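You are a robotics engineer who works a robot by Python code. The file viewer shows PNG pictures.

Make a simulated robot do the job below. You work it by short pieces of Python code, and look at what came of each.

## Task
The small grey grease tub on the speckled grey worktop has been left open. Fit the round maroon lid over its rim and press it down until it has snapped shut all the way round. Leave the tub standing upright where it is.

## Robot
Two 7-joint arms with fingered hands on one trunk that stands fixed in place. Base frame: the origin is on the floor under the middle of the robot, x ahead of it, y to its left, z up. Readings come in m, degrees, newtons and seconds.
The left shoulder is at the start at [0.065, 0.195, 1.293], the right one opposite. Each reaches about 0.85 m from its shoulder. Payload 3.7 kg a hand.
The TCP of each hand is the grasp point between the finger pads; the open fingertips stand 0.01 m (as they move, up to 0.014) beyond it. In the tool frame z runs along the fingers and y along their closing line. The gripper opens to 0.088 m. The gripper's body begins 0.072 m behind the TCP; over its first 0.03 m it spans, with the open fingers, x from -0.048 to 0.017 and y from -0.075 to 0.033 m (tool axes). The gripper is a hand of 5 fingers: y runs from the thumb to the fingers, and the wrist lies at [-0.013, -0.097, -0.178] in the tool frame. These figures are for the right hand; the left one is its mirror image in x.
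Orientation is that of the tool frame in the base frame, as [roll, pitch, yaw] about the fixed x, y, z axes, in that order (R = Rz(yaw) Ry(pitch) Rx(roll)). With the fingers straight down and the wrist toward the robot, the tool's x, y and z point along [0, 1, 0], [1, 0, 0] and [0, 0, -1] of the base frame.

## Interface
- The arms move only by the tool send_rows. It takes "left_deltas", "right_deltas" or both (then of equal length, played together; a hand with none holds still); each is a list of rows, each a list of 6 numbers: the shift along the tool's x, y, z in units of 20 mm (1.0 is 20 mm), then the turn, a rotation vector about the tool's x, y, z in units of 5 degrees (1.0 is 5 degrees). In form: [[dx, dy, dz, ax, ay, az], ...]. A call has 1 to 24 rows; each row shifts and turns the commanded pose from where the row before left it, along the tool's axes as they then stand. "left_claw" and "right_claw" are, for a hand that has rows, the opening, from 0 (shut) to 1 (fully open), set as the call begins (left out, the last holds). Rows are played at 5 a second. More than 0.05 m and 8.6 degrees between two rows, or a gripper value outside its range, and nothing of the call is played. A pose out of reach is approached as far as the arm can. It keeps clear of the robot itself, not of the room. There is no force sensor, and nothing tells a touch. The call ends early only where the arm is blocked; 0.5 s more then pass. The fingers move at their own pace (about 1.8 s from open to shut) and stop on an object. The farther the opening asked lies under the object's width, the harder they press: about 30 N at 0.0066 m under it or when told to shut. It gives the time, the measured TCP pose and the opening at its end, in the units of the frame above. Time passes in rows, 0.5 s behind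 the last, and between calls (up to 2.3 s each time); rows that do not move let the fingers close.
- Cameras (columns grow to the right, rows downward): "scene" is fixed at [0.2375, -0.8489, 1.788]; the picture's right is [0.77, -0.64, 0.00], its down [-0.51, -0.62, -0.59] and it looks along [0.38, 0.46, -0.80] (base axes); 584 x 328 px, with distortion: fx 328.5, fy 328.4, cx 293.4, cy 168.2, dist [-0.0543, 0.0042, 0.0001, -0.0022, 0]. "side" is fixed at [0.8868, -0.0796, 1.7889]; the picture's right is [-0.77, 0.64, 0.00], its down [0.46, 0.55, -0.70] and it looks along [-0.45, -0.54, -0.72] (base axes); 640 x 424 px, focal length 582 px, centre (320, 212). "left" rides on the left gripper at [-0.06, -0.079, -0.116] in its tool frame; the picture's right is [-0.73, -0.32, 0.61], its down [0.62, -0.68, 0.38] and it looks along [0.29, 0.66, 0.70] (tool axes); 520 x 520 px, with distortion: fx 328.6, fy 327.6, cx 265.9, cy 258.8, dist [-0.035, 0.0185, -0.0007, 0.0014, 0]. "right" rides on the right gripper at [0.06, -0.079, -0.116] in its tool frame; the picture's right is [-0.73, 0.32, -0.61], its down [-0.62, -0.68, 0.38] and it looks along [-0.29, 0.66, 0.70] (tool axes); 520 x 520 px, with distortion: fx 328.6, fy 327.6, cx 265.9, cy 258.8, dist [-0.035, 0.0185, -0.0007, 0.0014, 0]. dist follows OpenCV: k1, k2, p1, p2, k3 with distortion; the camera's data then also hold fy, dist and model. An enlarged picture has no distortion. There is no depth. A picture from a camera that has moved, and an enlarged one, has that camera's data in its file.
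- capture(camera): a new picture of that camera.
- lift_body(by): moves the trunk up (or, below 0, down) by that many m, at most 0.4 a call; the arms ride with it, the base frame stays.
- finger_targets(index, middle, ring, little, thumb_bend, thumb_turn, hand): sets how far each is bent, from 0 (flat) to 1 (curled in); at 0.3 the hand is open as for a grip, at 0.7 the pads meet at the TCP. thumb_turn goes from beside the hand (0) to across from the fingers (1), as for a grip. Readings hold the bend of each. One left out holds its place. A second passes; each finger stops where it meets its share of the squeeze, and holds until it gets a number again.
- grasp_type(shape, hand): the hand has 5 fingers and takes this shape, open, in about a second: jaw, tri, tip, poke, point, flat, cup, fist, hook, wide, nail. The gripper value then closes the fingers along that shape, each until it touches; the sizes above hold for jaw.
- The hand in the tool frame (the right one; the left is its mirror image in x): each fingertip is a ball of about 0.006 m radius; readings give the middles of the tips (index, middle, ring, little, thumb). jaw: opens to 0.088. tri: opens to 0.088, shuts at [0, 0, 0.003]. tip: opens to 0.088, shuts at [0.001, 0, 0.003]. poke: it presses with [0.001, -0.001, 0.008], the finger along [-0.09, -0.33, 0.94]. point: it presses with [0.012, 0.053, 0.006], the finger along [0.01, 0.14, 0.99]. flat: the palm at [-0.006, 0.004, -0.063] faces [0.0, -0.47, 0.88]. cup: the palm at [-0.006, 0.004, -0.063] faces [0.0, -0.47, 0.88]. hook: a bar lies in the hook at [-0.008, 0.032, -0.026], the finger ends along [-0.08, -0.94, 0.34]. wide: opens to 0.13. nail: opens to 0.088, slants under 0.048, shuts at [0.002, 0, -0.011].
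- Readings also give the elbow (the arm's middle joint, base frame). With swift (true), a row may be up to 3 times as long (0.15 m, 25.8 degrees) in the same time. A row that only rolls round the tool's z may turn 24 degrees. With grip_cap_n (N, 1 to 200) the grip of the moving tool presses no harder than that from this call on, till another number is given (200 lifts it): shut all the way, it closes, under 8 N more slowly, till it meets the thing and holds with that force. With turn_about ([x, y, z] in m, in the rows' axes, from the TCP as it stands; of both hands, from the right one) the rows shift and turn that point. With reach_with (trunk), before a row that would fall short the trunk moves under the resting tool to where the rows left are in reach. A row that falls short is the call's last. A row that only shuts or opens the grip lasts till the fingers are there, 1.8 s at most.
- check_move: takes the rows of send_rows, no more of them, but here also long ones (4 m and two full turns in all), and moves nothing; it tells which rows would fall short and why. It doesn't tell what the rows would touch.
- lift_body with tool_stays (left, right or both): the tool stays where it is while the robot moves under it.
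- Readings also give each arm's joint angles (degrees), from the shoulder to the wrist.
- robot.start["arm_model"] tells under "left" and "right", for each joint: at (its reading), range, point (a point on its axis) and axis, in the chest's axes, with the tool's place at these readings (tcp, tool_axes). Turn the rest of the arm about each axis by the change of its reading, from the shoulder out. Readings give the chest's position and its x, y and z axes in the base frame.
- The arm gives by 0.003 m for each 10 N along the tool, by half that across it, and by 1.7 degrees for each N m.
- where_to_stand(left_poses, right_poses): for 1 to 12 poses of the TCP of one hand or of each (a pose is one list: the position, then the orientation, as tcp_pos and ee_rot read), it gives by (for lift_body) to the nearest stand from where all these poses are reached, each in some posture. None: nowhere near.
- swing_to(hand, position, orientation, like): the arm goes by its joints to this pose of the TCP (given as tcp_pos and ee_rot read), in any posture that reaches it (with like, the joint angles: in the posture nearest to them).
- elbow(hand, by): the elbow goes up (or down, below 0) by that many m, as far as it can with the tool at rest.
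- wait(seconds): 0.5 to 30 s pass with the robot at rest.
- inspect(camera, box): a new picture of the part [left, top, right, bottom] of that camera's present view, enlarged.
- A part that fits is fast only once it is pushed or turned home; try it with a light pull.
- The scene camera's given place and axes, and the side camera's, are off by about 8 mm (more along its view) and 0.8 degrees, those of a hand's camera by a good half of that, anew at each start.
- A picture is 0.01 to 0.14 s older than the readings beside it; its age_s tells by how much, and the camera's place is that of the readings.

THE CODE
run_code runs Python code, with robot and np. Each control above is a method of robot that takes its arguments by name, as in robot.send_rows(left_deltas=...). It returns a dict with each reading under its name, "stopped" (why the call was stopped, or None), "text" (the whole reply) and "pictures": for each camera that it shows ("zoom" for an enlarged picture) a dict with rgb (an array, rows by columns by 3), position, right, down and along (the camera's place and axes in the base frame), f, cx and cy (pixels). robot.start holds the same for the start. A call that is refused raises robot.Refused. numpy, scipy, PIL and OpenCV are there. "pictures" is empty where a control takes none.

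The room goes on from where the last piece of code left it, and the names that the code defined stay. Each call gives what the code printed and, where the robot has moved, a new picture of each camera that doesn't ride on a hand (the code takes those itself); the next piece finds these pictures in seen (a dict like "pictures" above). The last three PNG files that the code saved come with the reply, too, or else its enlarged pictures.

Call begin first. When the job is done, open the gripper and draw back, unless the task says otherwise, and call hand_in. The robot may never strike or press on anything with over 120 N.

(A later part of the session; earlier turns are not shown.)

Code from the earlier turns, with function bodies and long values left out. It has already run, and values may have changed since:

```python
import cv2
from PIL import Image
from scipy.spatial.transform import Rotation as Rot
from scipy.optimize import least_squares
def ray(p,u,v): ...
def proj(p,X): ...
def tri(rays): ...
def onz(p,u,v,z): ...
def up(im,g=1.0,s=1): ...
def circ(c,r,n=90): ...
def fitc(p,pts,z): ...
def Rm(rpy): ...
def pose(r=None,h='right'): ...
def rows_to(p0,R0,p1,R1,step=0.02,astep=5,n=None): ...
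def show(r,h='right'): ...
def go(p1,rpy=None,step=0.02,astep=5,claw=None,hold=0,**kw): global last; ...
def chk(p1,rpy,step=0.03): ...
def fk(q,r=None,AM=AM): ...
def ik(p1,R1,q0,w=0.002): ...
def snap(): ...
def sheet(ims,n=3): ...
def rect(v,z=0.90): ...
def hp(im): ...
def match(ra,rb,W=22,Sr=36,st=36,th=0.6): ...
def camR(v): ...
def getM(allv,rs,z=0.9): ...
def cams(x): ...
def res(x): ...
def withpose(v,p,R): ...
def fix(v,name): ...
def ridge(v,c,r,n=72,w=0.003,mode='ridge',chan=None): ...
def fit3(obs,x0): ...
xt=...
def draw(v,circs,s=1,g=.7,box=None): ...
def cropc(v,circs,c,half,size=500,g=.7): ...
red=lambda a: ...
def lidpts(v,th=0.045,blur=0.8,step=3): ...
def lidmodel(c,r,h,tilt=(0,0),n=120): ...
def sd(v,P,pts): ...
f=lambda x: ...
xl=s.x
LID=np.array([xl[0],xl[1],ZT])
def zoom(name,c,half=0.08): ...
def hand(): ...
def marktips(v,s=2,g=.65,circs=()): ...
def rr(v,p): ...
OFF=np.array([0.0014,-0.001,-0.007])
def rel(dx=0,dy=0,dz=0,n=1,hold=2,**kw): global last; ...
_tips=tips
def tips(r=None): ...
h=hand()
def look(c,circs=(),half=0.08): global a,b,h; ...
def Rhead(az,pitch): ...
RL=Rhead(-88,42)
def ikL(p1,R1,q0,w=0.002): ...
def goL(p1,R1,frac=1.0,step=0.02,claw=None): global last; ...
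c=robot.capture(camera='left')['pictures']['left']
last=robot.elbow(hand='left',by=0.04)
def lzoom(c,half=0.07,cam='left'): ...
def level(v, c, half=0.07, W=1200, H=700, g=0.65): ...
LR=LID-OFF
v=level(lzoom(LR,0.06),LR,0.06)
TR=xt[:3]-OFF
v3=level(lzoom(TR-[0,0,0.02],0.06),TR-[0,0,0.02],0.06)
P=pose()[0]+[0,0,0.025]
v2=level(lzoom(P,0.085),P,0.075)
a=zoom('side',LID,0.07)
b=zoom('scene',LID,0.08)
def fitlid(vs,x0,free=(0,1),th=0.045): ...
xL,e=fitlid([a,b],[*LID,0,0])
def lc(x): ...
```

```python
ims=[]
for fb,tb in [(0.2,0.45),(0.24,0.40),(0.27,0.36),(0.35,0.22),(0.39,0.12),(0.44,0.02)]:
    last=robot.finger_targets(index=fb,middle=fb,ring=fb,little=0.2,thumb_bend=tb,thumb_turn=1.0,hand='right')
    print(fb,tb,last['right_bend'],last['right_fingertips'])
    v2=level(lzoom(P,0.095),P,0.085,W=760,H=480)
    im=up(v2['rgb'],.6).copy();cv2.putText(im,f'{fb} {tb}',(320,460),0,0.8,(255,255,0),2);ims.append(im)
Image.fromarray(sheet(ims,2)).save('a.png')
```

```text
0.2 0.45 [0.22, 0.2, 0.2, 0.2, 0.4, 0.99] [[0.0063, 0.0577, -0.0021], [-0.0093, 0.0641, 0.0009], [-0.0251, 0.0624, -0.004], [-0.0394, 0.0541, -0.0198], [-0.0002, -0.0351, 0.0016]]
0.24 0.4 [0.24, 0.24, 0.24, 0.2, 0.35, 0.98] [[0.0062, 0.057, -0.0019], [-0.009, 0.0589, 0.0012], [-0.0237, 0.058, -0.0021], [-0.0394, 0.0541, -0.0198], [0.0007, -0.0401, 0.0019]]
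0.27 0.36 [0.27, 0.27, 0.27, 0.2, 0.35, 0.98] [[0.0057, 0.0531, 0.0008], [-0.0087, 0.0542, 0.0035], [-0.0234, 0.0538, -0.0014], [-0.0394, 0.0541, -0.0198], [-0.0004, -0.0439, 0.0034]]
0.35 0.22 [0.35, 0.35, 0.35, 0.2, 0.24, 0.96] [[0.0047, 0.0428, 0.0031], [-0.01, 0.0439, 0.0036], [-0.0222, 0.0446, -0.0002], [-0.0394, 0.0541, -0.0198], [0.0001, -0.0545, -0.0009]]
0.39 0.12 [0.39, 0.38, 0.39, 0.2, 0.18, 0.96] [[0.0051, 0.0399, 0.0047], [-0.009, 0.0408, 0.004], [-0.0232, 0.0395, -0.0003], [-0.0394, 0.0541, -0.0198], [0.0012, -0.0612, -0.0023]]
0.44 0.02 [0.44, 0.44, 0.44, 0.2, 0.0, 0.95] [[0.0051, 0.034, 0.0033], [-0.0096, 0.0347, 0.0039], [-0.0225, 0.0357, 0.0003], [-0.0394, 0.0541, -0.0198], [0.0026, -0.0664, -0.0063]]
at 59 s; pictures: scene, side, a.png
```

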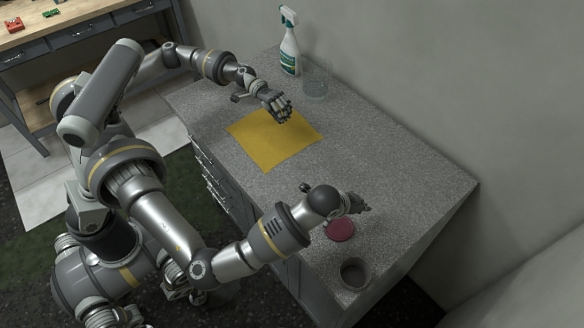

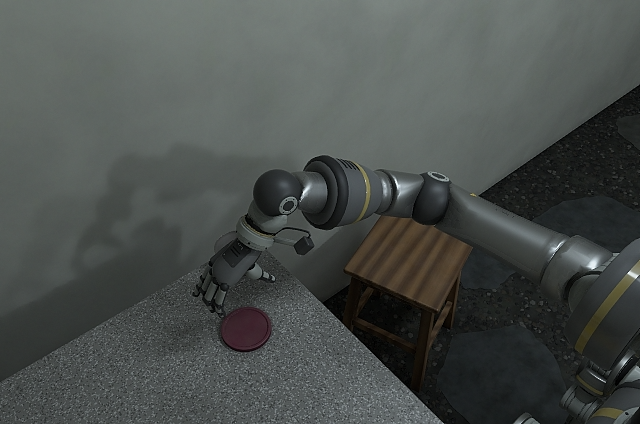

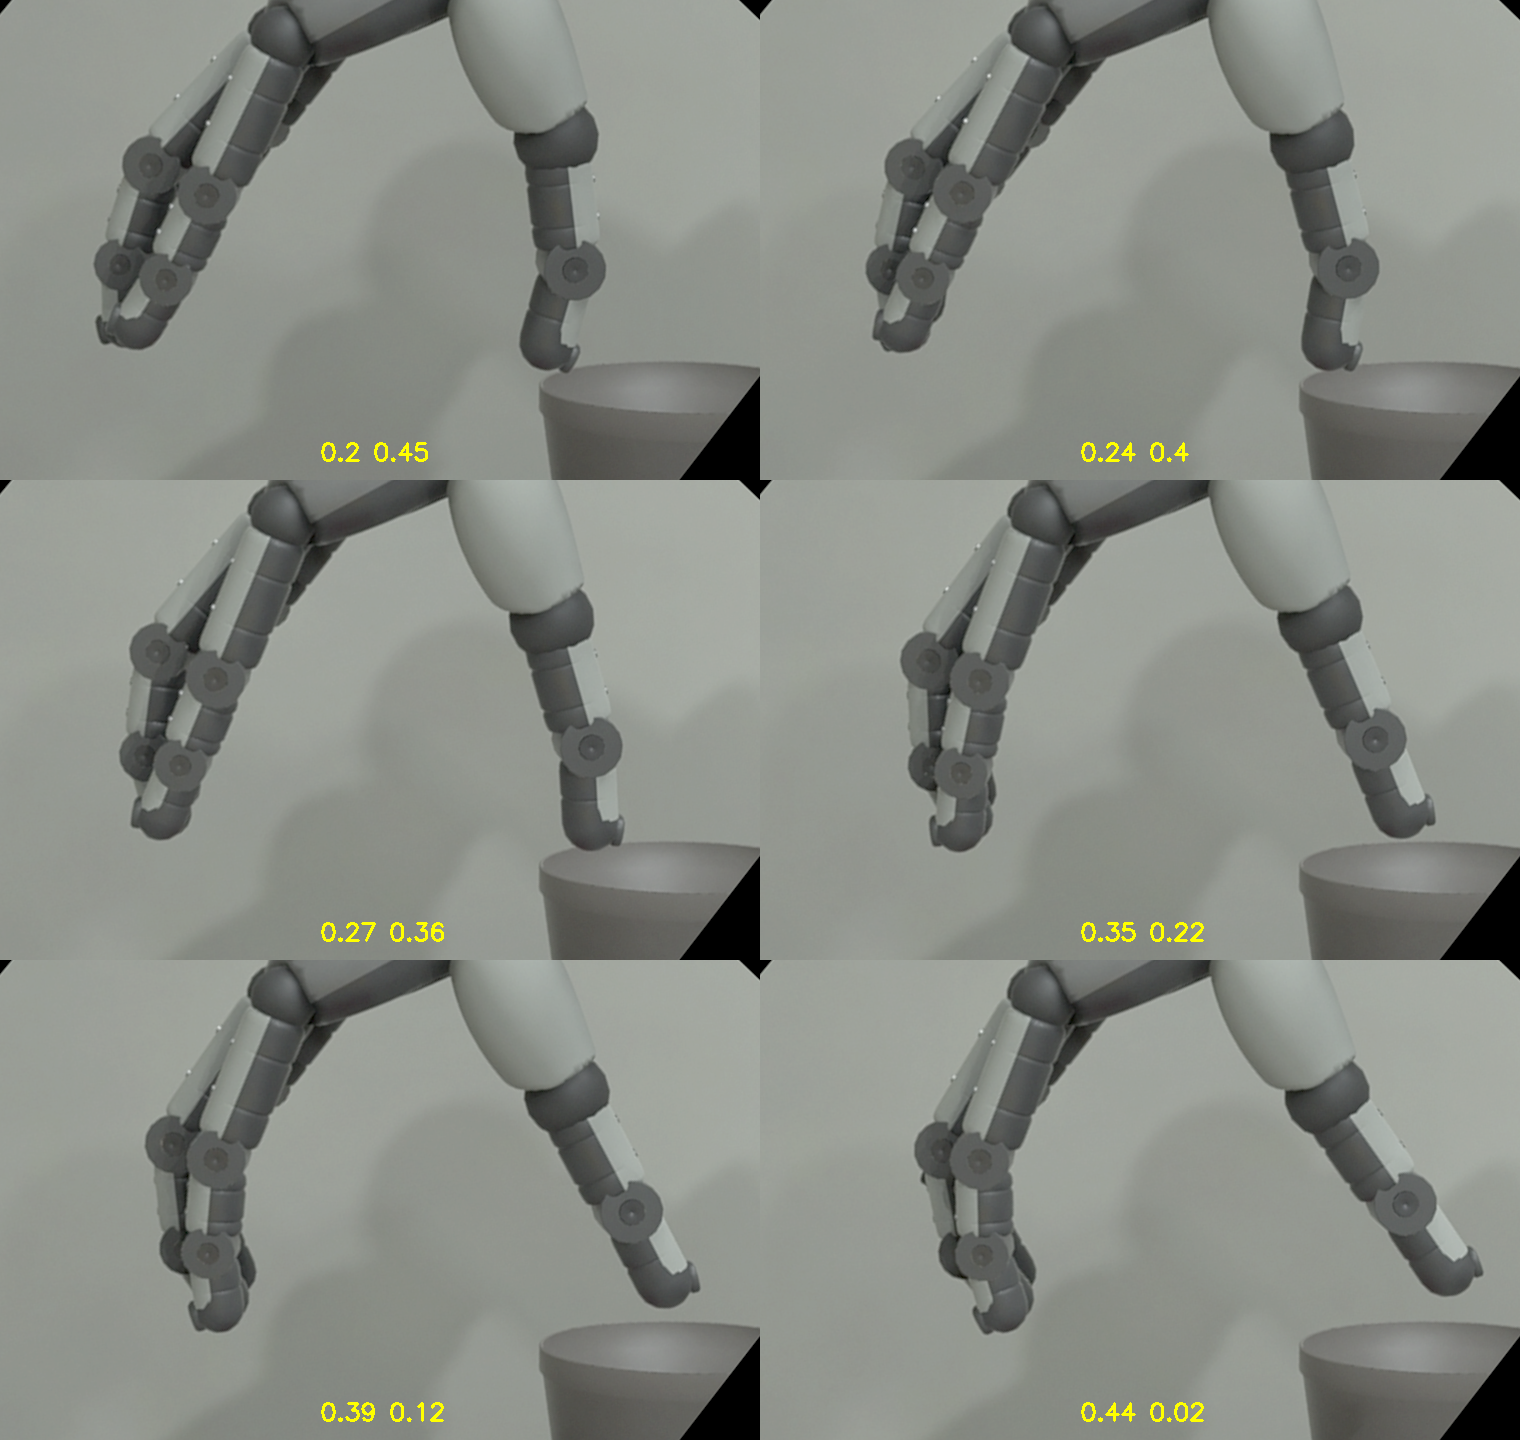

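```python
last=robot.send_rows(right_deltas=[[0]*6],grip_cap_n=8)
last=robot.finger_targets(index=0.10,middle=0.18,ring=0.12,little=0.1,thumb_bend=0.345,thumb_turn=1.0,hand='right')
print(last['right_bend'],last['right_fingertips'])
RG=Rm([180,0,88])@Rot.from_rotvec([np.radians(1.2),0,0]).as_matrix()
LR=xL[:3]-OFF
G=LR-Rm([180,0,88])@np.array([-0.0045,0.0095,0]);print(G)
go([G[0],G[1],0.95],RG,step=0.012)
go([G[0],G[1],0.928],RG,step=0.006,hold=2)
print(last['right_bend'],last['right_fingertips'])
def look(c,circs=(),half=0.08,lh=0.075):
    global a,b,h,lv,lz
    c=np.array(c)
    a=zoom('side',c+OFF,half);b=zoom('scene',c+OFF,half*1.2);h=hand();lz=lzoom(c,lh*1.1);lv=level(lz,c,lh,W=1224,H=560)
    Image.fromarray(np.vstack([np.hstack([draw(a,circs,1,.65),np.pad(draw(b,circs,1,.65),((0,97),(0,0),(0,0)))]),up(lv['rgb'],.65)])).save('a.png')
    Image.fromarray(draw(h,circs,2,.65)[300:950,200:850]).save('b.png')
look(LR+[0,0,0.01])
```

```text
[0.31, 0.27, 0.29, 0.2, 0.14, 1.0] [[0.0076, 0.0506, 0.0002], [-0.0101, 0.0549, 0.002], [-0.0241, 0.0519, -0.0032], [-0.0401, 0.0529, -0.02], [-0.0014, -0.0491, 0.0011]]
[ 0.60842962 -0.59210892  0.91034768]
t 61.8 stop None pos [0.6075, -0.5934, 0.9484] rot [-178.6, -0.1, 88.2] w 0.1002 q [37.1, 72.8, 26.7, 86.7, 75.0, -81.9, -9.2] el [0.2469, -0.5144, 1.0007] chest [0.1993, 0.0012, 1.0957]
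t 63.3 stop None pos [0.6071, -0.5933, 0.9296] rot [-179.1, -0.1, 87.8] w 0.1042 q [35.4, 70.3, 27.7, 87.6, 73.0, -80.4, -9.5] el [0.2427, -0.5138, 0.9829] chest [0.1994, 0.0011, 1.0956]
[0.1, 0.18, 0.12, 0.19, 0.33, 0.99] [[0.0074, 0.072, -0.011], [-0.0085, 0.067, -0.0012], [-0.0259, 0.0705, -0.0088], [-0.0401, 0.0529, -0.02], [-0.0013, -0.0471, 0.002]]
at 63 s; pictures: scene, side, a.png, b.png
```

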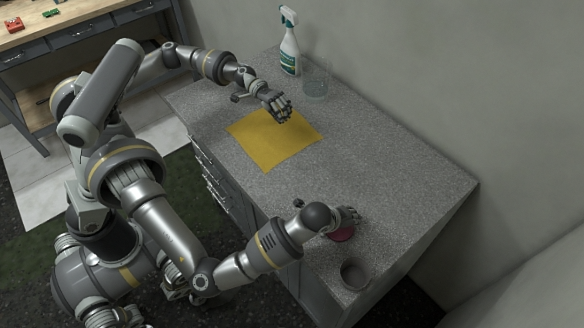

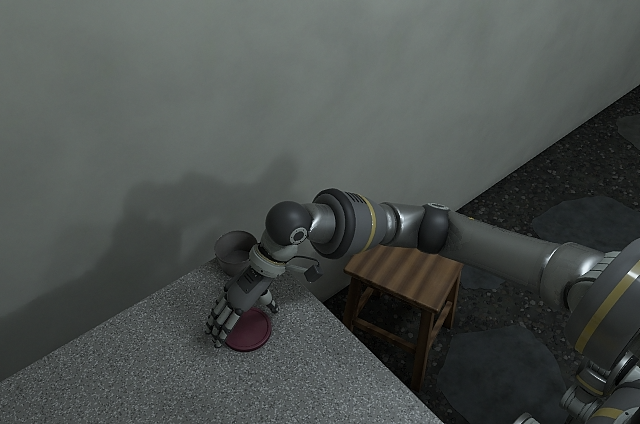

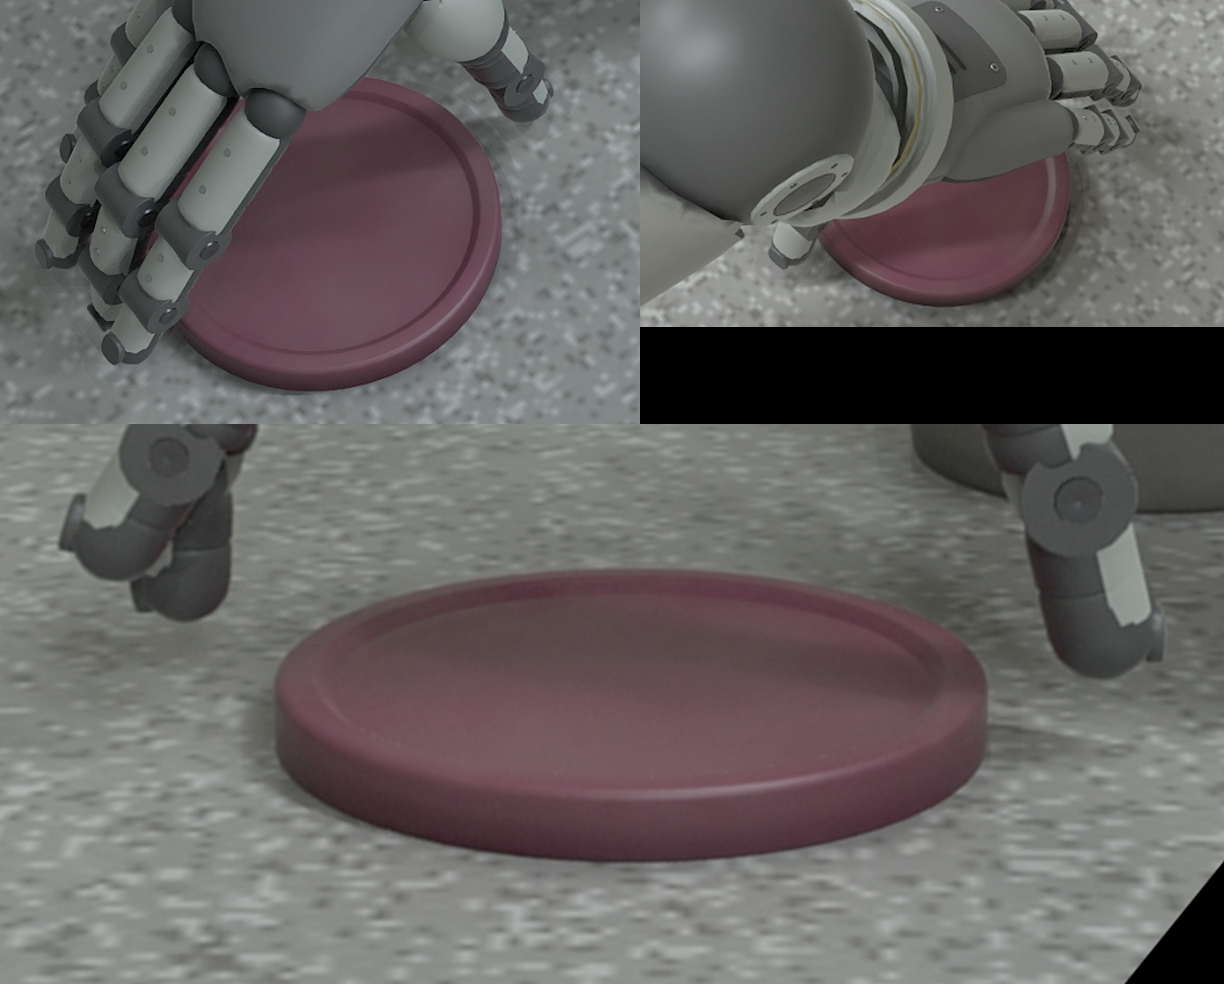

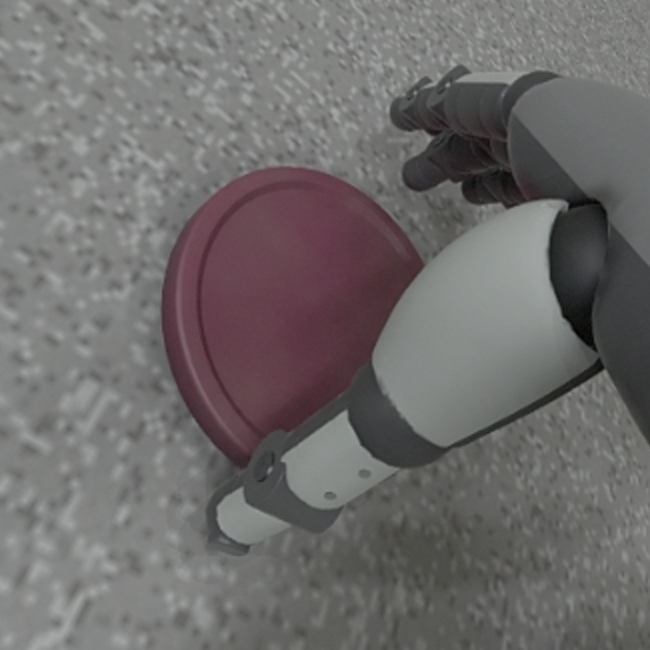

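```python
X,e=tri([ray(a,517,98),ray(b,145,249)]);print(X-tips()[4],e)
rel(dx=0.001,dy=0.0013,dz=-0.008,n=2)
last=robot.finger_targets(middle=0.21,thumb_bend=0.38,hand='right')
rel(dz=-0.0025)
print(last['right_bend'],last['right_fingertips']);print(_tips().round(4))
look(LR+[0,0,0.01])
```

```text
[-0.00026574  0.00270364 -0.00294301] [np.float64(0.0015480191092772555), np.float64(0.0015480191092771855)]
64.1 None [0.6077, -0.5908, 0.9215] [-179.0, -0.3, 87.7] 0.1047 [0.1, 0.18, 0.12, 0.19, 0.33, 0.99] [-0.011, -0.0012, -0.0088, -0.02, 0.002]
66.3 None [0.608, -0.5909, 0.9196] [-179.1, -0.3, 87.7] 0.1089 [0.1, 0.21, 0.12, 0.19, 0.34, 1.0] [-0.011, -0.0003, -0.0088, -0.02, 0.0007]
[0.1, 0.21, 0.12, 0.19, 0.34, 1.0] [[0.0074, 0.072, -0.011], [-0.0085, 0.063, -0.0003], [-0.0259, 0.0705, -0.0088], [-0.0401, 0.0529, -0.02], [0.001, -0.0508, 0.0007]]
[[ 0.6804 -0.5865  0.9295]
 [ 0.6706 -0.6019  0.9189]
 [ 0.6775 -0.6197  0.9272]
 [ 0.6596 -0.6332  0.9386]
 [ 0.5573 -0.5879  0.9197]]
at 66 s; pictures: scene, side, a.png, b.png
```

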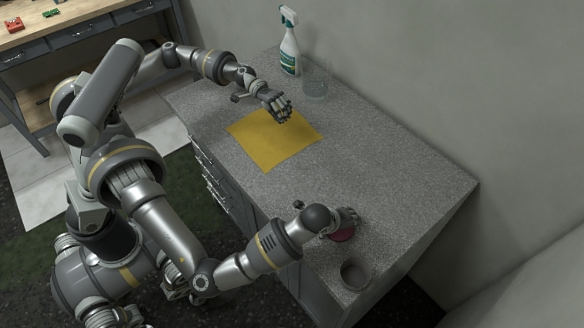

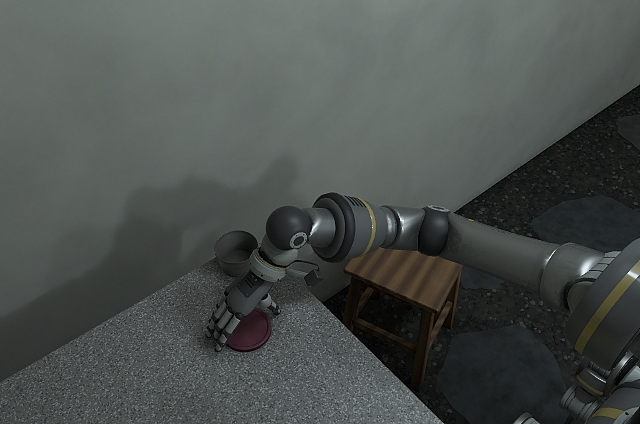

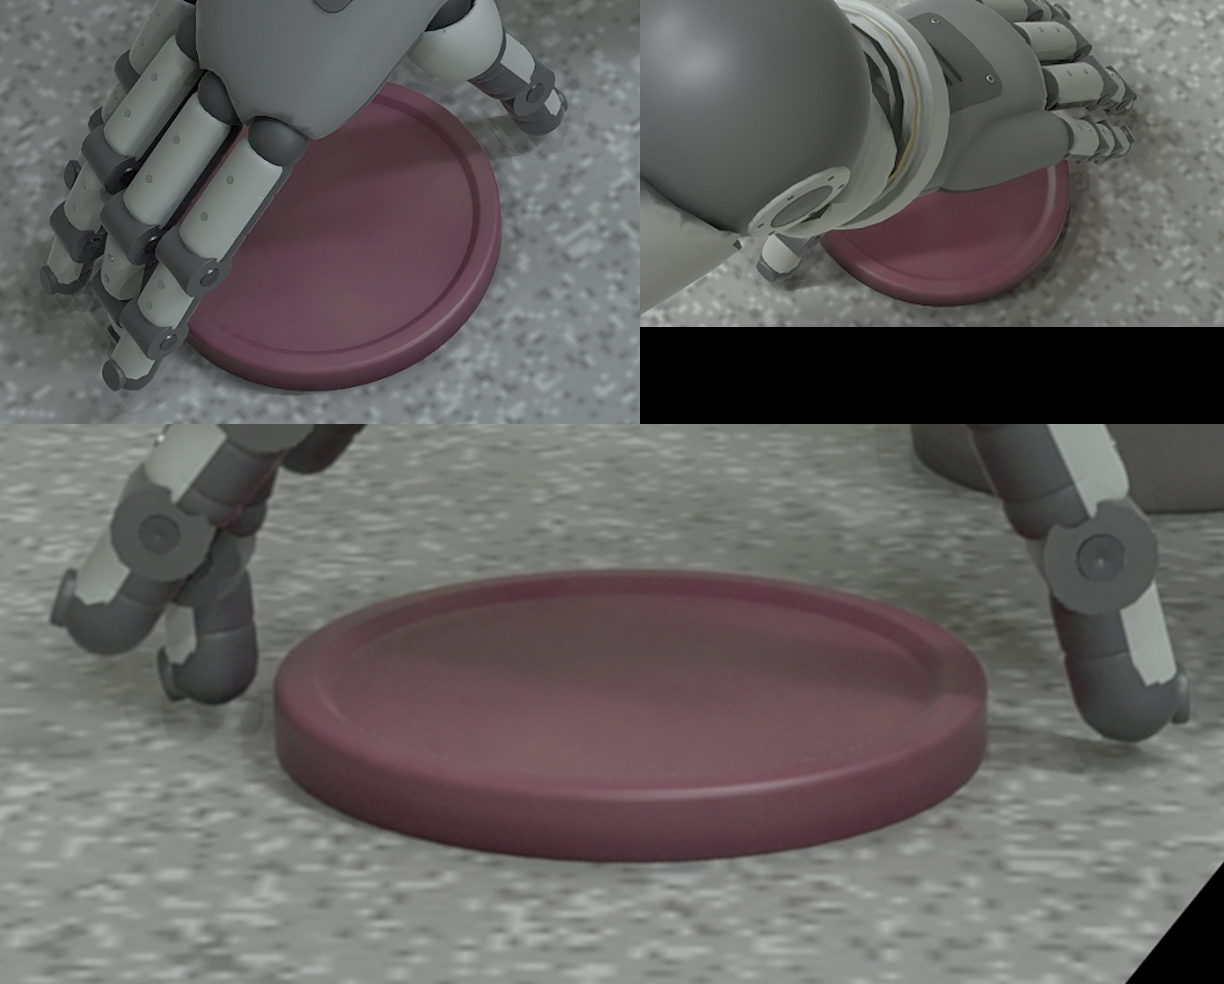

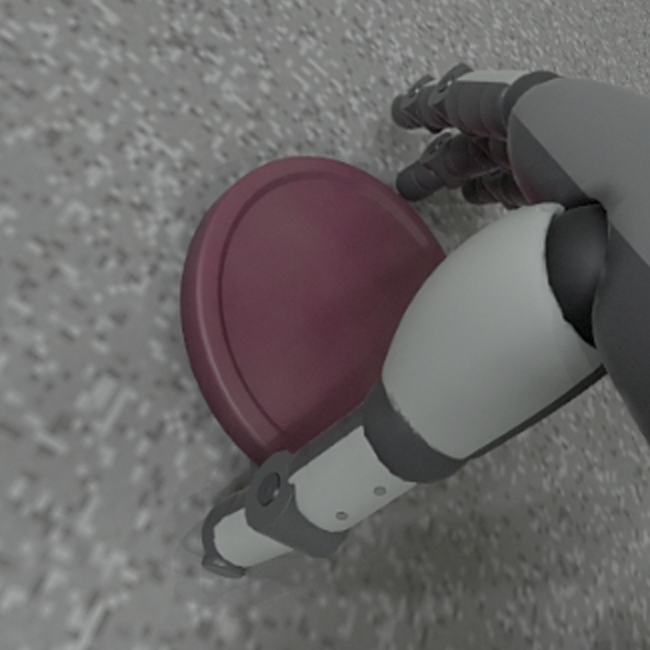

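```python
last=robot.finger_targets(index=0.10,middle=0.21,ring=0.12,little=0.1,thumb_bend=0.38,thumb_turn=1.0,hand='right')
print(last['right_bend'],last['right_fingertips'])
rel(dz=-0.003)
print(last['right_bend'],last['right_fingertips']);print(_tips().round(4))
look(LR+[0,0,0.01])
```

```text
[0.1, 0.21, 0.12, 0.19, 0.34, 1.0] [[0.0074, 0.072, -0.011], [-0.0085, 0.063, -0.0003], [-0.0259, 0.0705, -0.0088], [-0.0401, 0.0529, -0.02], [0.0022, -0.0508, 0.0011]]
67.9 None [0.6089, -0.5902, 0.9168] [-179.1, -0.2, 87.7] 0.1091 [0.1, 0.21, 0.12, 0.19, 0.34, 1.0] [-0.011, 0.0013, -0.0088, -0.02, 0.0011]
[0.1, 0.21, 0.12, 0.19, 0.34, 1.0] [[0.0074, 0.072, -0.011], [-0.0099, 0.0626, 0.0013], [-0.0259, 0.0705, -0.0088], [-0.0401, 0.0529, -0.02], [0.0022, -0.0508, 0.0011]]
[[ 0.6813 -0.5857  0.9267]
 [ 0.671  -0.6026  0.9145]
 [ 0.6784 -0.6189  0.9244]
 [ 0.6605 -0.6325  0.9358]
 [ 0.5582 -0.586   0.9165]]
at 68 s; pictures: scene, side, a.png, b.png
```

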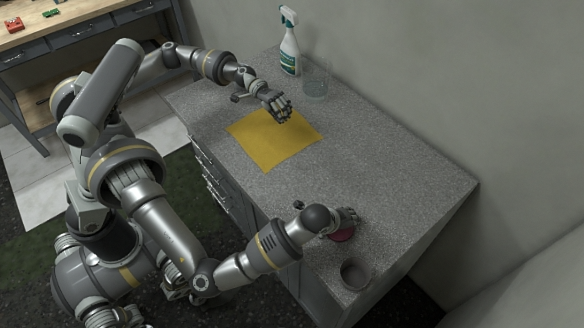

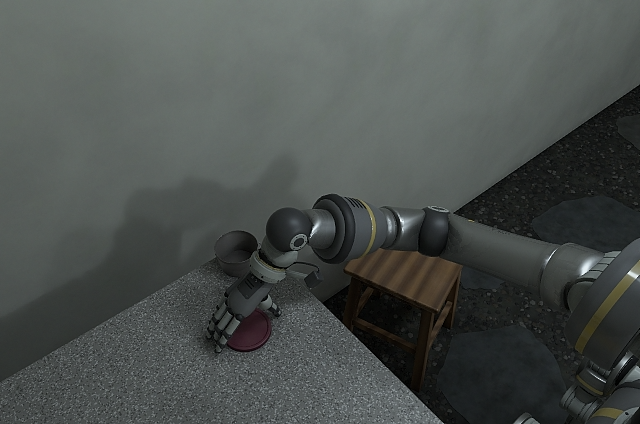

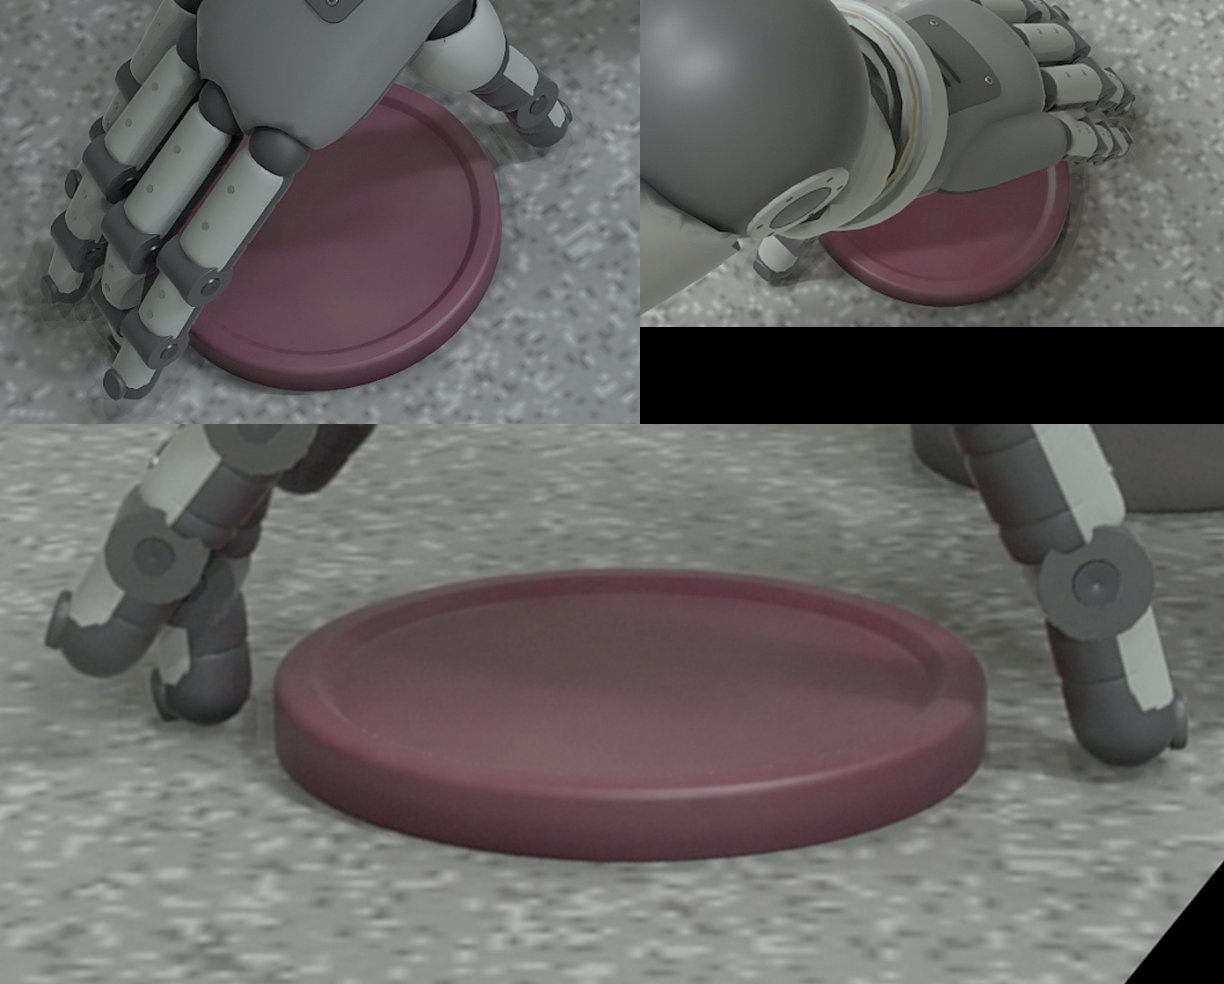

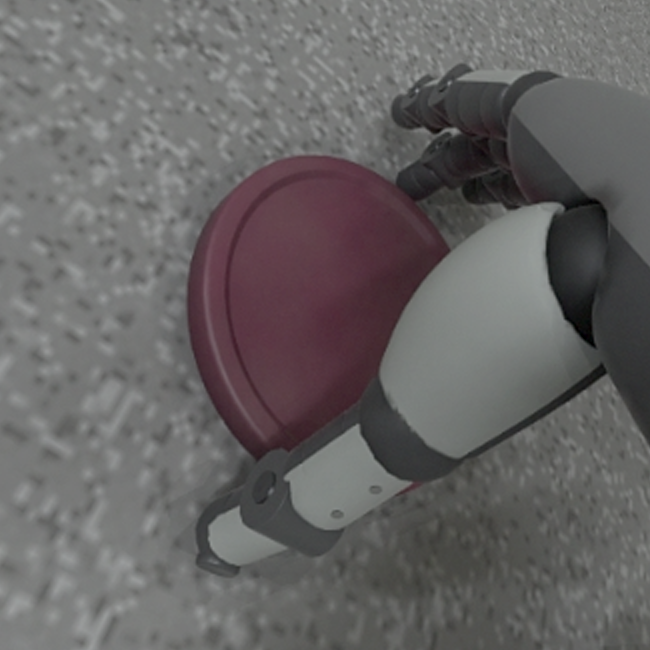

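```python
rel(dz=0.022,n=3)
def ft(**k):
    global last
    last=robot.finger_targets(hand='right',**k)
    print(k,last['stopped'],last['right_bend'],'mid',last['right_fingertips'][1],'th',last['right_fingertips'][4])
def wt(s=1):
    global last
    last=robot.wait(seconds=s);print('wait',last['right_bend'],'mid',last['right_fingertips'][1],'th',last['right_fingertips'][4])
wt(1)
ft(thumb_bend=0.42,thumb_turn=1.0);wt()
ft(thumb_bend=0.46,thumb_turn=1.0);wt()
ft(thumb_bend=0.34,thumb_turn=1.0);wt()
ft(thumb_bend=0.40,thumb_turn=0.97);wt()
print(last['text'])
look(LR+[0,0,0.02])
```

```text
69.0 None [0.6075, -0.5889, 0.9391] [-179.0, -0.3, 87.7] 0.1091 [0.1, 0.21, 0.12, 0.19, 0.34, 1.0] [-0.011, -0.0001, -0.0088, -0.02, 0.0011]
wait [0.1, 0.21, 0.12, 0.19, 0.34, 1.0] mid [-0.0087, 0.0629, -0.0001] th [0.0022, -0.0508, 0.0011]
{'thumb_bend': 0.42, 'thumb_turn': 1.0} None [0.1, 0.21, 0.12, 0.19, 0.34, 1.0] mid [-0.0087, 0.0629, -0.0001] th [0.0022, -0.0508, 0.0011]
wait [0.1, 0.21, 0.12, 0.19, 0.34, 1.0] mid [-0.0087, 0.0629, -0.0001] th [0.0022, -0.0508, 0.0011]
{'thumb_bend': 0.46, 'thumb_turn': 1.0} None [0.1, 0.21, 0.12, 0.19, 0.33, 1.0] mid [-0.0087, 0.0629, -0.0001] th [0.0028, -0.0501, -0.0002]
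wait [0.1, 0.21, 0.12, 0.19, 0.33, 1.0] mid [-0.0087, 0.0629, -0.0001] th [0.0028, -0.0501, -0.0002]
{'thumb_bend': 0.34, 'thumb_turn': 1.0} None [0.1, 0.21, 0.12, 0.19, 0.34, 0.99] mid [-0.009, 0.0629, 0.0012] th [0.0013, -0.0477, 0.0026]
wait [0.1, 0.21, 0.12, 0.19, 0.33, 0.98] mid [-0.009, 0.0629, 0.0012] th [0.0006, -0.0483, 0.0016]
{'thumb_bend': 0.4, 'thumb_turn': 0.97} None [0.1, 0.21, 0.12, 0.19, 0.34, 1.0] mid [-0.009, 0.0629, 0.0012] th [0.0056, -0.0518, -0.0002]
wait [0.1, 0.21, 0.12, 0.19, 0.34, 0.99] mid [-0.009, 0.0629, 0.0012] th [0.0063, -0.0518, 0.0002]
time: 78.5
left_tcp_pos: [0.673, -0.257, 1.0574]
left_ee_rot: [132.1, 0.1, 1.9]
left_grip_width: 0.0132
left_shape: jaw
left_bend: [0.64, 0.64, 0.64, 0.64, 0.64, 1.0]
left_fingertips: [[-0.0046, 0.0118, 0.0029], [0.0094, 0.0127, 0.0032], [0.0228, 0.0123, 0.0004], [0.0365, 0.0153, -0.0093], [-0.0001, -0.0133, 0.0028]]
left_joint angles: [127.0, 9.2, -89.8, 79.7, 162.9, -18.5, -71.1]
left_elbow: [0.5484, 0.2197, 1.0956]
right_tcp_pos: [0.6076, -0.5889, 0.939]
right_ee_rot: [-179.1, -0.3, 87.7]
right_grip_width: 0.1098
right_shape: fingers
right_bend: [0.1, 0.21, 0.12, 0.19, 0.34, 0.99]
right_fingertips: [[0.0074, 0.072, -0.011], [-0.009, 0.0629, 0.0012], [-0.0259, 0.0705, -0.0088], [-0.0401, 0.0529, -0.02], [0.0063, -0.0518, 0.0002]]
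right_joint angles: [36.1, 71.2, 27.3, 87.9, 73.5, -81.1, -8.6]
right_elbow: [0.244, -0.5134, 0.9898]
trunk travel left (down, up): [-0.11, 0.305]
chest position: [0.1993, 0.0011, 1.0956]
chest axes: [[0.8252, 0.0, -0.5648], [0.0, 1.0, 0.0], [0.5648, 0.0, 0.8252]]
at 79 s; pictures: scene, side, a.png, b.png
```

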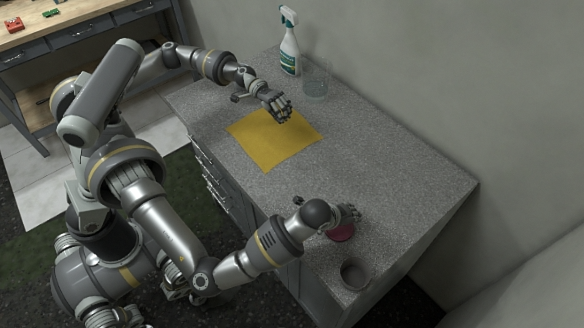

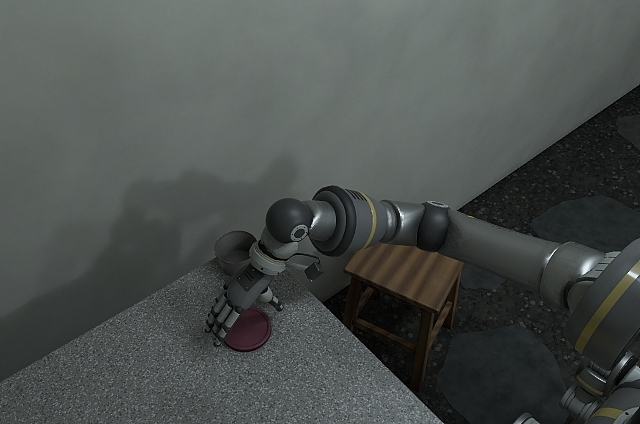

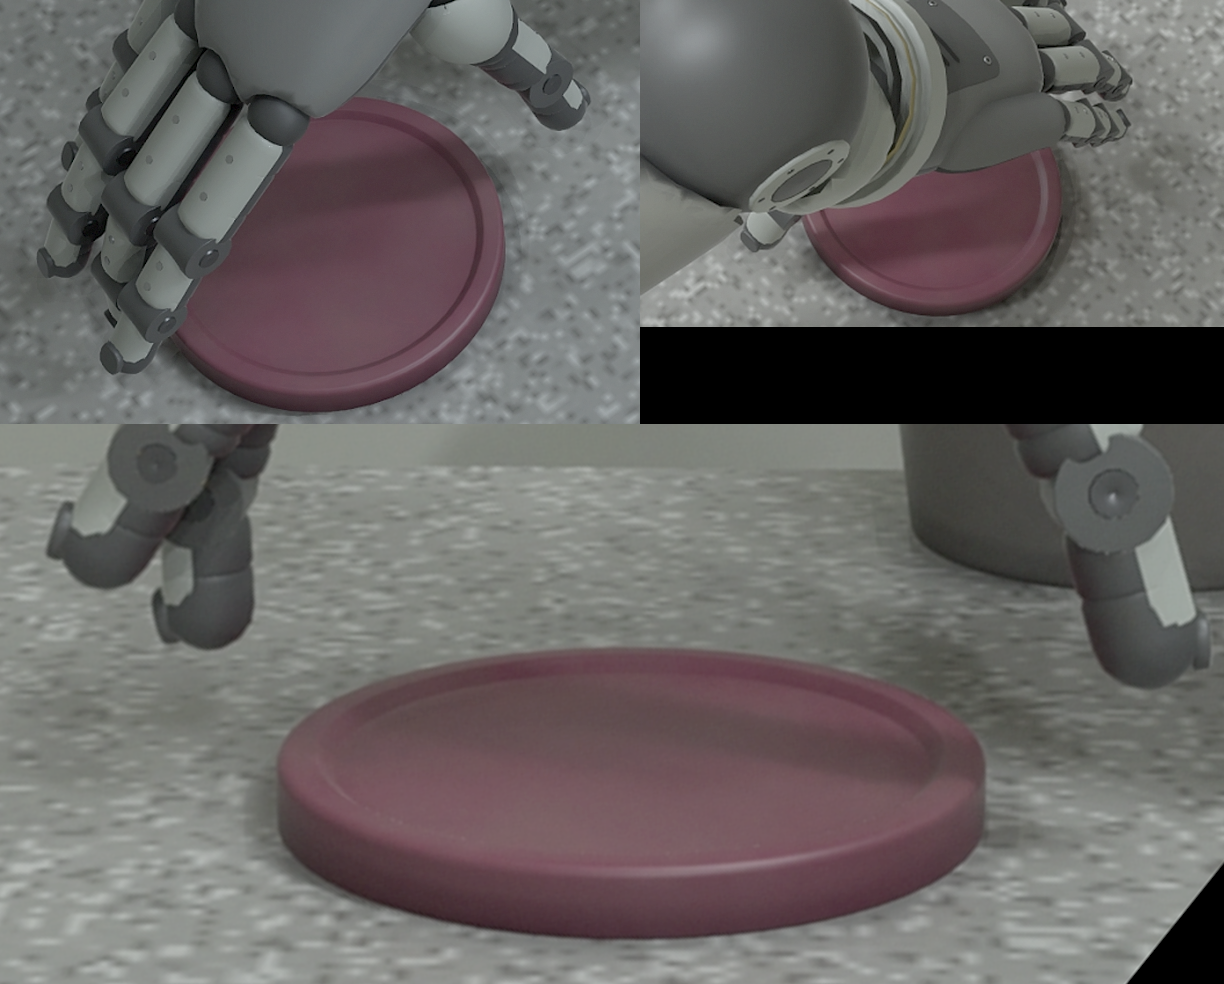

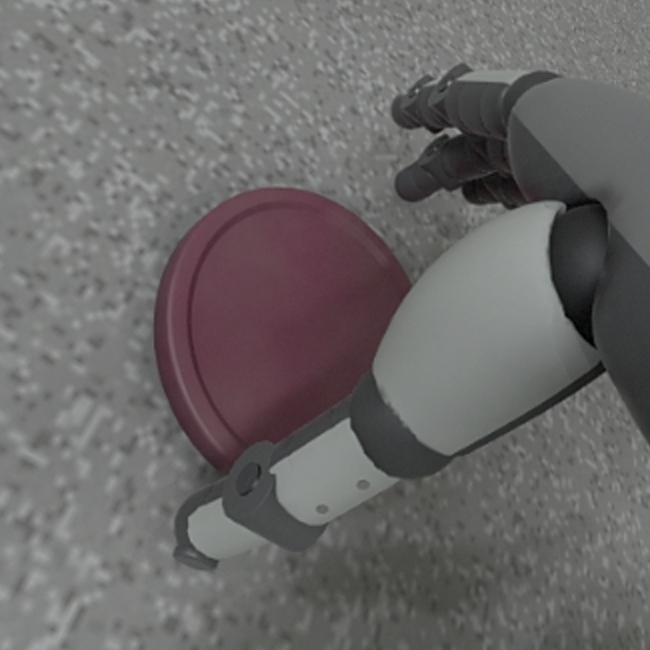

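```python
for cap in (200,20):
    last=robot.send_rows(right_deltas=[[0]*6],grip_cap_n=cap);print('cap',cap)
    ft(thumb_bend=0.33,thumb_turn=1.0)
    ft(thumb_bend=0.38,thumb_turn=1.0)
    ft(thumb_bend=0.42,thumb_turn=1.0)
    ft(thumb_bend=0.46,thumb_turn=1.0);wt()
```

```text
cap 200
{'thumb_bend': 0.33, 'thumb_turn': 1.0} None [0.1, 0.21, 0.12, 0.11, 0.33, 0.98] mid [-0.009, 0.0629, 0.0012] th [0.0, -0.0463, 0.0027]
{'thumb_bend': 0.38, 'thumb_turn': 1.0} None [0.1, 0.21, 0.12, 0.1, 0.33, 1.0] mid [-0.009, 0.0629, 0.0012] th [-0.0001, -0.0418, 0.0027]
{'thumb_bend': 0.42, 'thumb_turn': 1.0} None [0.1, 0.21, 0.12, 0.1, 0.33, 1.0] mid [-0.009, 0.0629, 0.0012] th [-0.0004, -0.0411, 0.0021]
{'thumb_bend': 0.46, 'thumb_turn': 1.0} None [0.1, 0.21, 0.12, 0.1, 0.33, 1.0] mid [-0.009, 0.0629, 0.0012] th [-0.001, -0.0389, 0.0023]
wait [0.1, 0.21, 0.12, 0.1, 0.33, 1.0] mid [-0.009, 0.0629, 0.0012] th [-0.001, -0.0389, 0.0023]
cap 20
{'thumb_bend': 0.33, 'thumb_turn': 1.0} None [0.1, 0.21, 0.12, 0.09, 0.33, 0.98] mid [-0.009, 0.0629, 0.0012] th [0.0, -0.0468, 0.0015]
{'thumb_bend': 0.38, 'thumb_turn': 1.0} None [0.1, 0.21, 0.12, 0.09, 0.33, 1.0] mid [-0.009, 0.0629, 0.0012] th [0.0002, -0.0444, 0.0018]
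{'thumb_bend': 0.42, 'thumb_turn': 1.0} None [0.1, 0.21, 0.12, 0.09, 0.33, 1.0] mid [-0.009, 0.0629, 0.0012] th [-0.0016, -0.0442, 0.0019]
{'thumb_bend': 0.46, 'thumb_turn': 1.0} None [0.1, 0.21, 0.12, 0.09, 0.33, 1.0] mid [-0.009, 0.0629, 0.0012] th [-0.001, -0.0428, 0.0019]
wait [0.1, 0.21, 0.12, 0.09, 0.33, 1.0] mid [-0.009, 0.0629, 0.0012] th [-0.001, -0.0428, 0.0019]
at 88 s; pictures: scene, side
```

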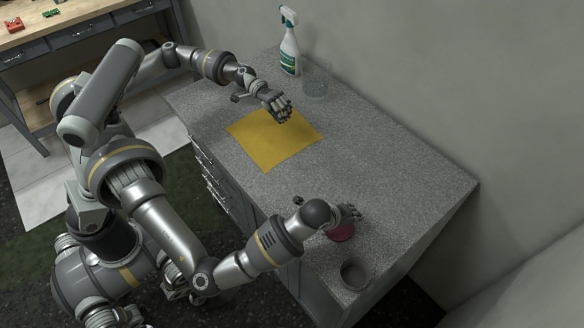

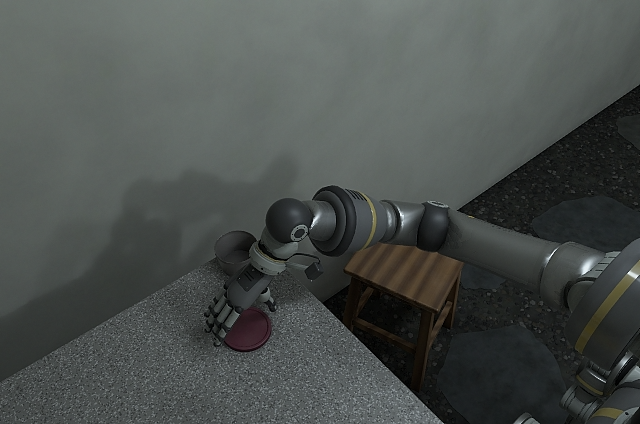

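```python
last=robot.send_rows(right_deltas=[[0]*6],grip_cap_n=200)
ft(thumb_bend=0.55,thumb_turn=1.0)
ft(thumb_bend=0.41,thumb_turn=1.0,middle=0.16,index=0.08,ring=0.1);wt()
last=robot.send_rows(right_deltas=[[0]*6],grip_cap_n=20);wt()
print(_tips().round(4))
look(LR+[0,0,0.02])
```

```text
{'thumb_bend': 0.55, 'thumb_turn': 1.0} None [0.1, 0.21, 0.12, 0.09, 0.33, 1.0] mid [-0.009, 0.0629, 0.0012] th [-0.0007, -0.0327, 0.0039]
{'thumb_bend': 0.41, 'thumb_turn': 1.0, 'middle': 0.16, 'index': 0.08, 'ring': 0.1} None [0.07, 0.16, 0.1, 0.09, 0.33, 1.0] mid [-0.0098, 0.0704, -0.0026] th [0.0, -0.0423, 0.0015]
wait [0.07, 0.16, 0.1, 0.09, 0.1, 1.0] mid [-0.0098, 0.0704, -0.0026] th [0.0005, -0.0409, 0.0015]
wait [0.07, 0.16, 0.1, 0.09, 0.33, 1.0] mid [-0.0098, 0.0704, -0.0026] th [0.0022, -0.0451, 0.0012]
[[ 0.6819 -0.5834  0.9513]
 [ 0.6776 -0.6015  0.9404]
 [ 0.6799 -0.6175  0.9489]
 [ 0.6664 -0.634   0.9629]
 [ 0.5626 -0.5849  0.9385]]
at 93 s; pictures: scene, side, a.png, b.png
```

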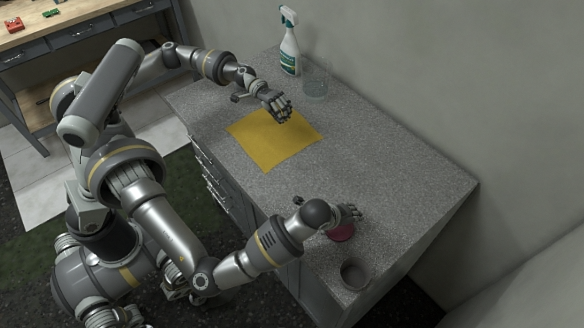

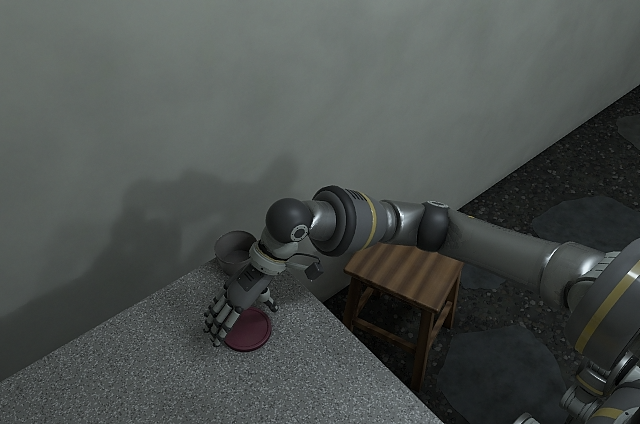

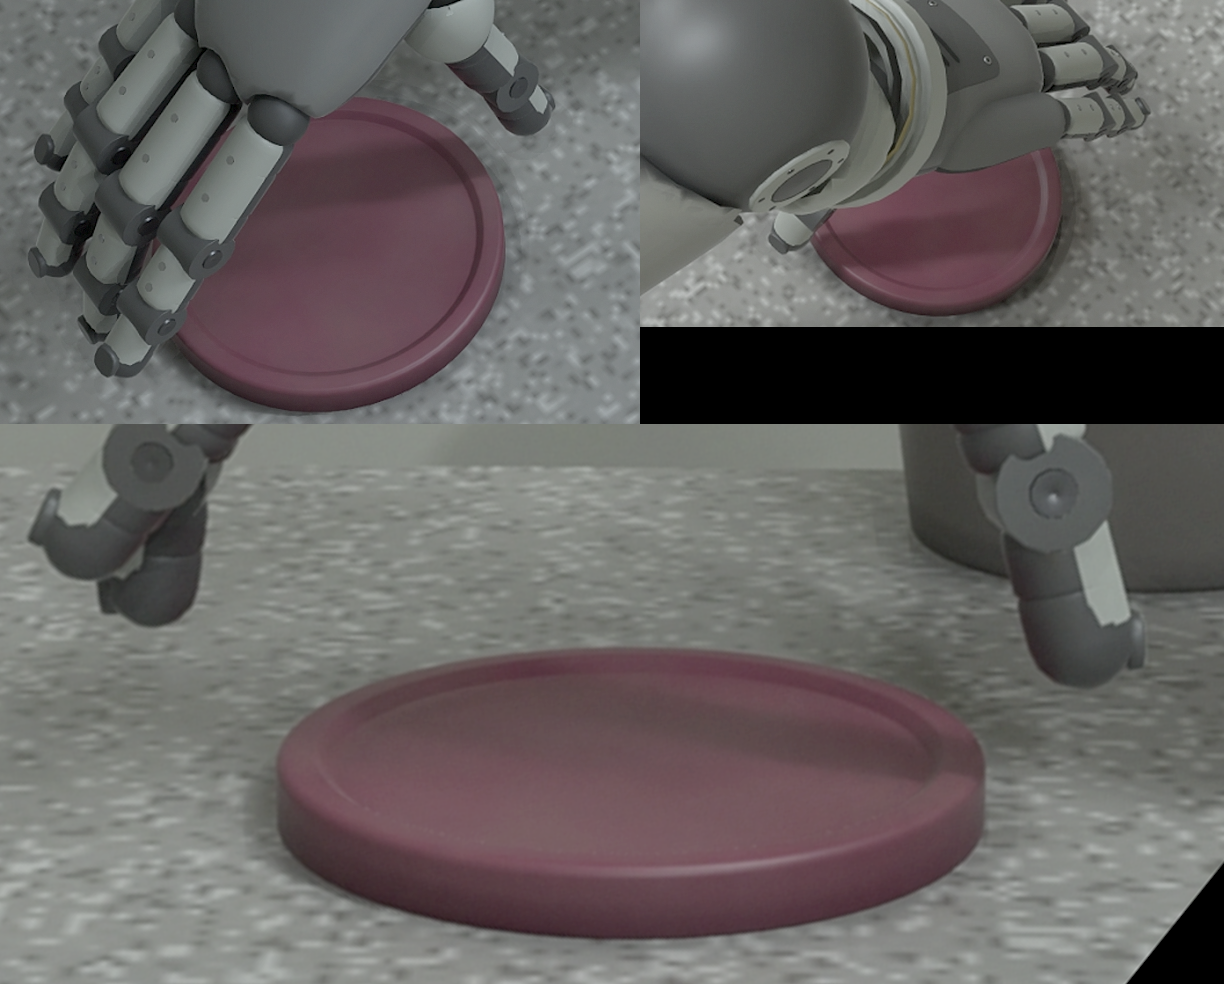

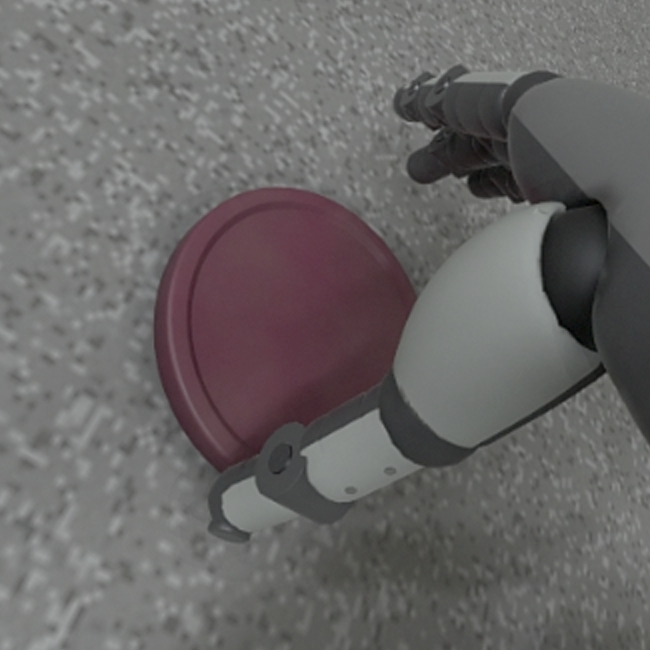

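```python
rel(dz=0.015,n=2,grip_cap_n=200)
last=robot.grasp_type(shape='wide',hand='right');print(last['right_bend'],last['right_fingertips'])
rel(right_claw=0.67);print(last['right_bend'],last['right_fingertips'])
ims=[]
def prof(lbl=''):
    P=pose()[0]+[0.005,0,0.02]
    v2=level(lzoom(P,0.095),P,0.085,W=760,H=480)
    im=up(v2['rgb'],.6).copy();cv2.putText(im,lbl,(20,460),0,0.8,(255,255,0),2);ims.append(im)
ft(index=0.2,middle=0.2,ring=0.2,little=0.2,thumb_bend=0.45,thumb_turn=1.0);prof('1')
wt(2);prof('2')
ft(index=0.1,middle=0.16,ring=0.12);prof('3')
ft(thumb_bend=0.41);wt();prof('4')
Image.fromarray(sheet(ims,2)).save('a.png')
```

```text
94.1 None [0.6077, -0.5902, 0.9529] [-179.1, -0.3, 87.7] 0.1011 [0.07, 0.16, 0.1, 0.09, 0.1, 1.0] [-0.0134, -0.0026, -0.0112, -0.0251, 0.0025]
[0.14, 0.15, 0.12, 0.0, 0.0, 1.0] [[0.0042, 0.0705, -0.012], [-0.0089, 0.0716, -0.0109], [-0.023, 0.0703, -0.0143], [-0.038, 0.0647, -0.0326], [-0.0003, -0.0709, -0.0131]]
97.0 None [0.6077, -0.5902, 0.9527] [-179.1, -0.3, 87.7] 0.0877 [0.31, 0.3, 0.3, 0.3, 0.29, 0.97] [0.0025, 0.0033, -0.0002, -0.016, 0.0018]
[0.31, 0.3, 0.3, 0.3, 0.29, 0.97] [[0.0054, 0.0491, 0.0025], [-0.0095, 0.0499, 0.0033], [-0.0228, 0.0501, -0.0002], [-0.0361, 0.0482, -0.016], [0.0002, -0.05, 0.0018]]
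{'index': 0.2, 'middle': 0.2, 'ring': 0.2, 'little': 0.2, 'thumb_bend': 0.45, 'thumb_turn': 1.0} None [0.21, 0.2, 0.2, 0.19, 0.34, 1.0] mid [-0.0089, 0.0644, -0.0002] th [-0.0003, -0.0365, 0.0016]
wait [0.21, 0.2, 0.2, 0.19, 0.34, 1.0] mid [-0.0089, 0.0644, -0.0002] th [-0.0003, -0.0343, 0.002]
{'index': 0.1, 'middle': 0.16, 'ring': 0.12} None [0.09, 0.16, 0.13, 0.19, 0.33, 1.0] mid [-0.0088, 0.0688, -0.0019] th [-0.0003, -0.0343, 0.002]
{'thumb_bend': 0.41} None [0.09, 0.16, 0.13, 0.19, 0.33, 1.0] mid [-0.0088, 0.0688, -0.0019] th [-0.0004, -0.0402, 0.0031]
wait [0.09, 0.16, 0.13, 0.19, 0.33, 1.0] mid [-0.0088, 0.0688, -0.0019] th [-0.0004, -0.0402, 0.0031]
at 103 s; pictures: scene, side, a.png
```

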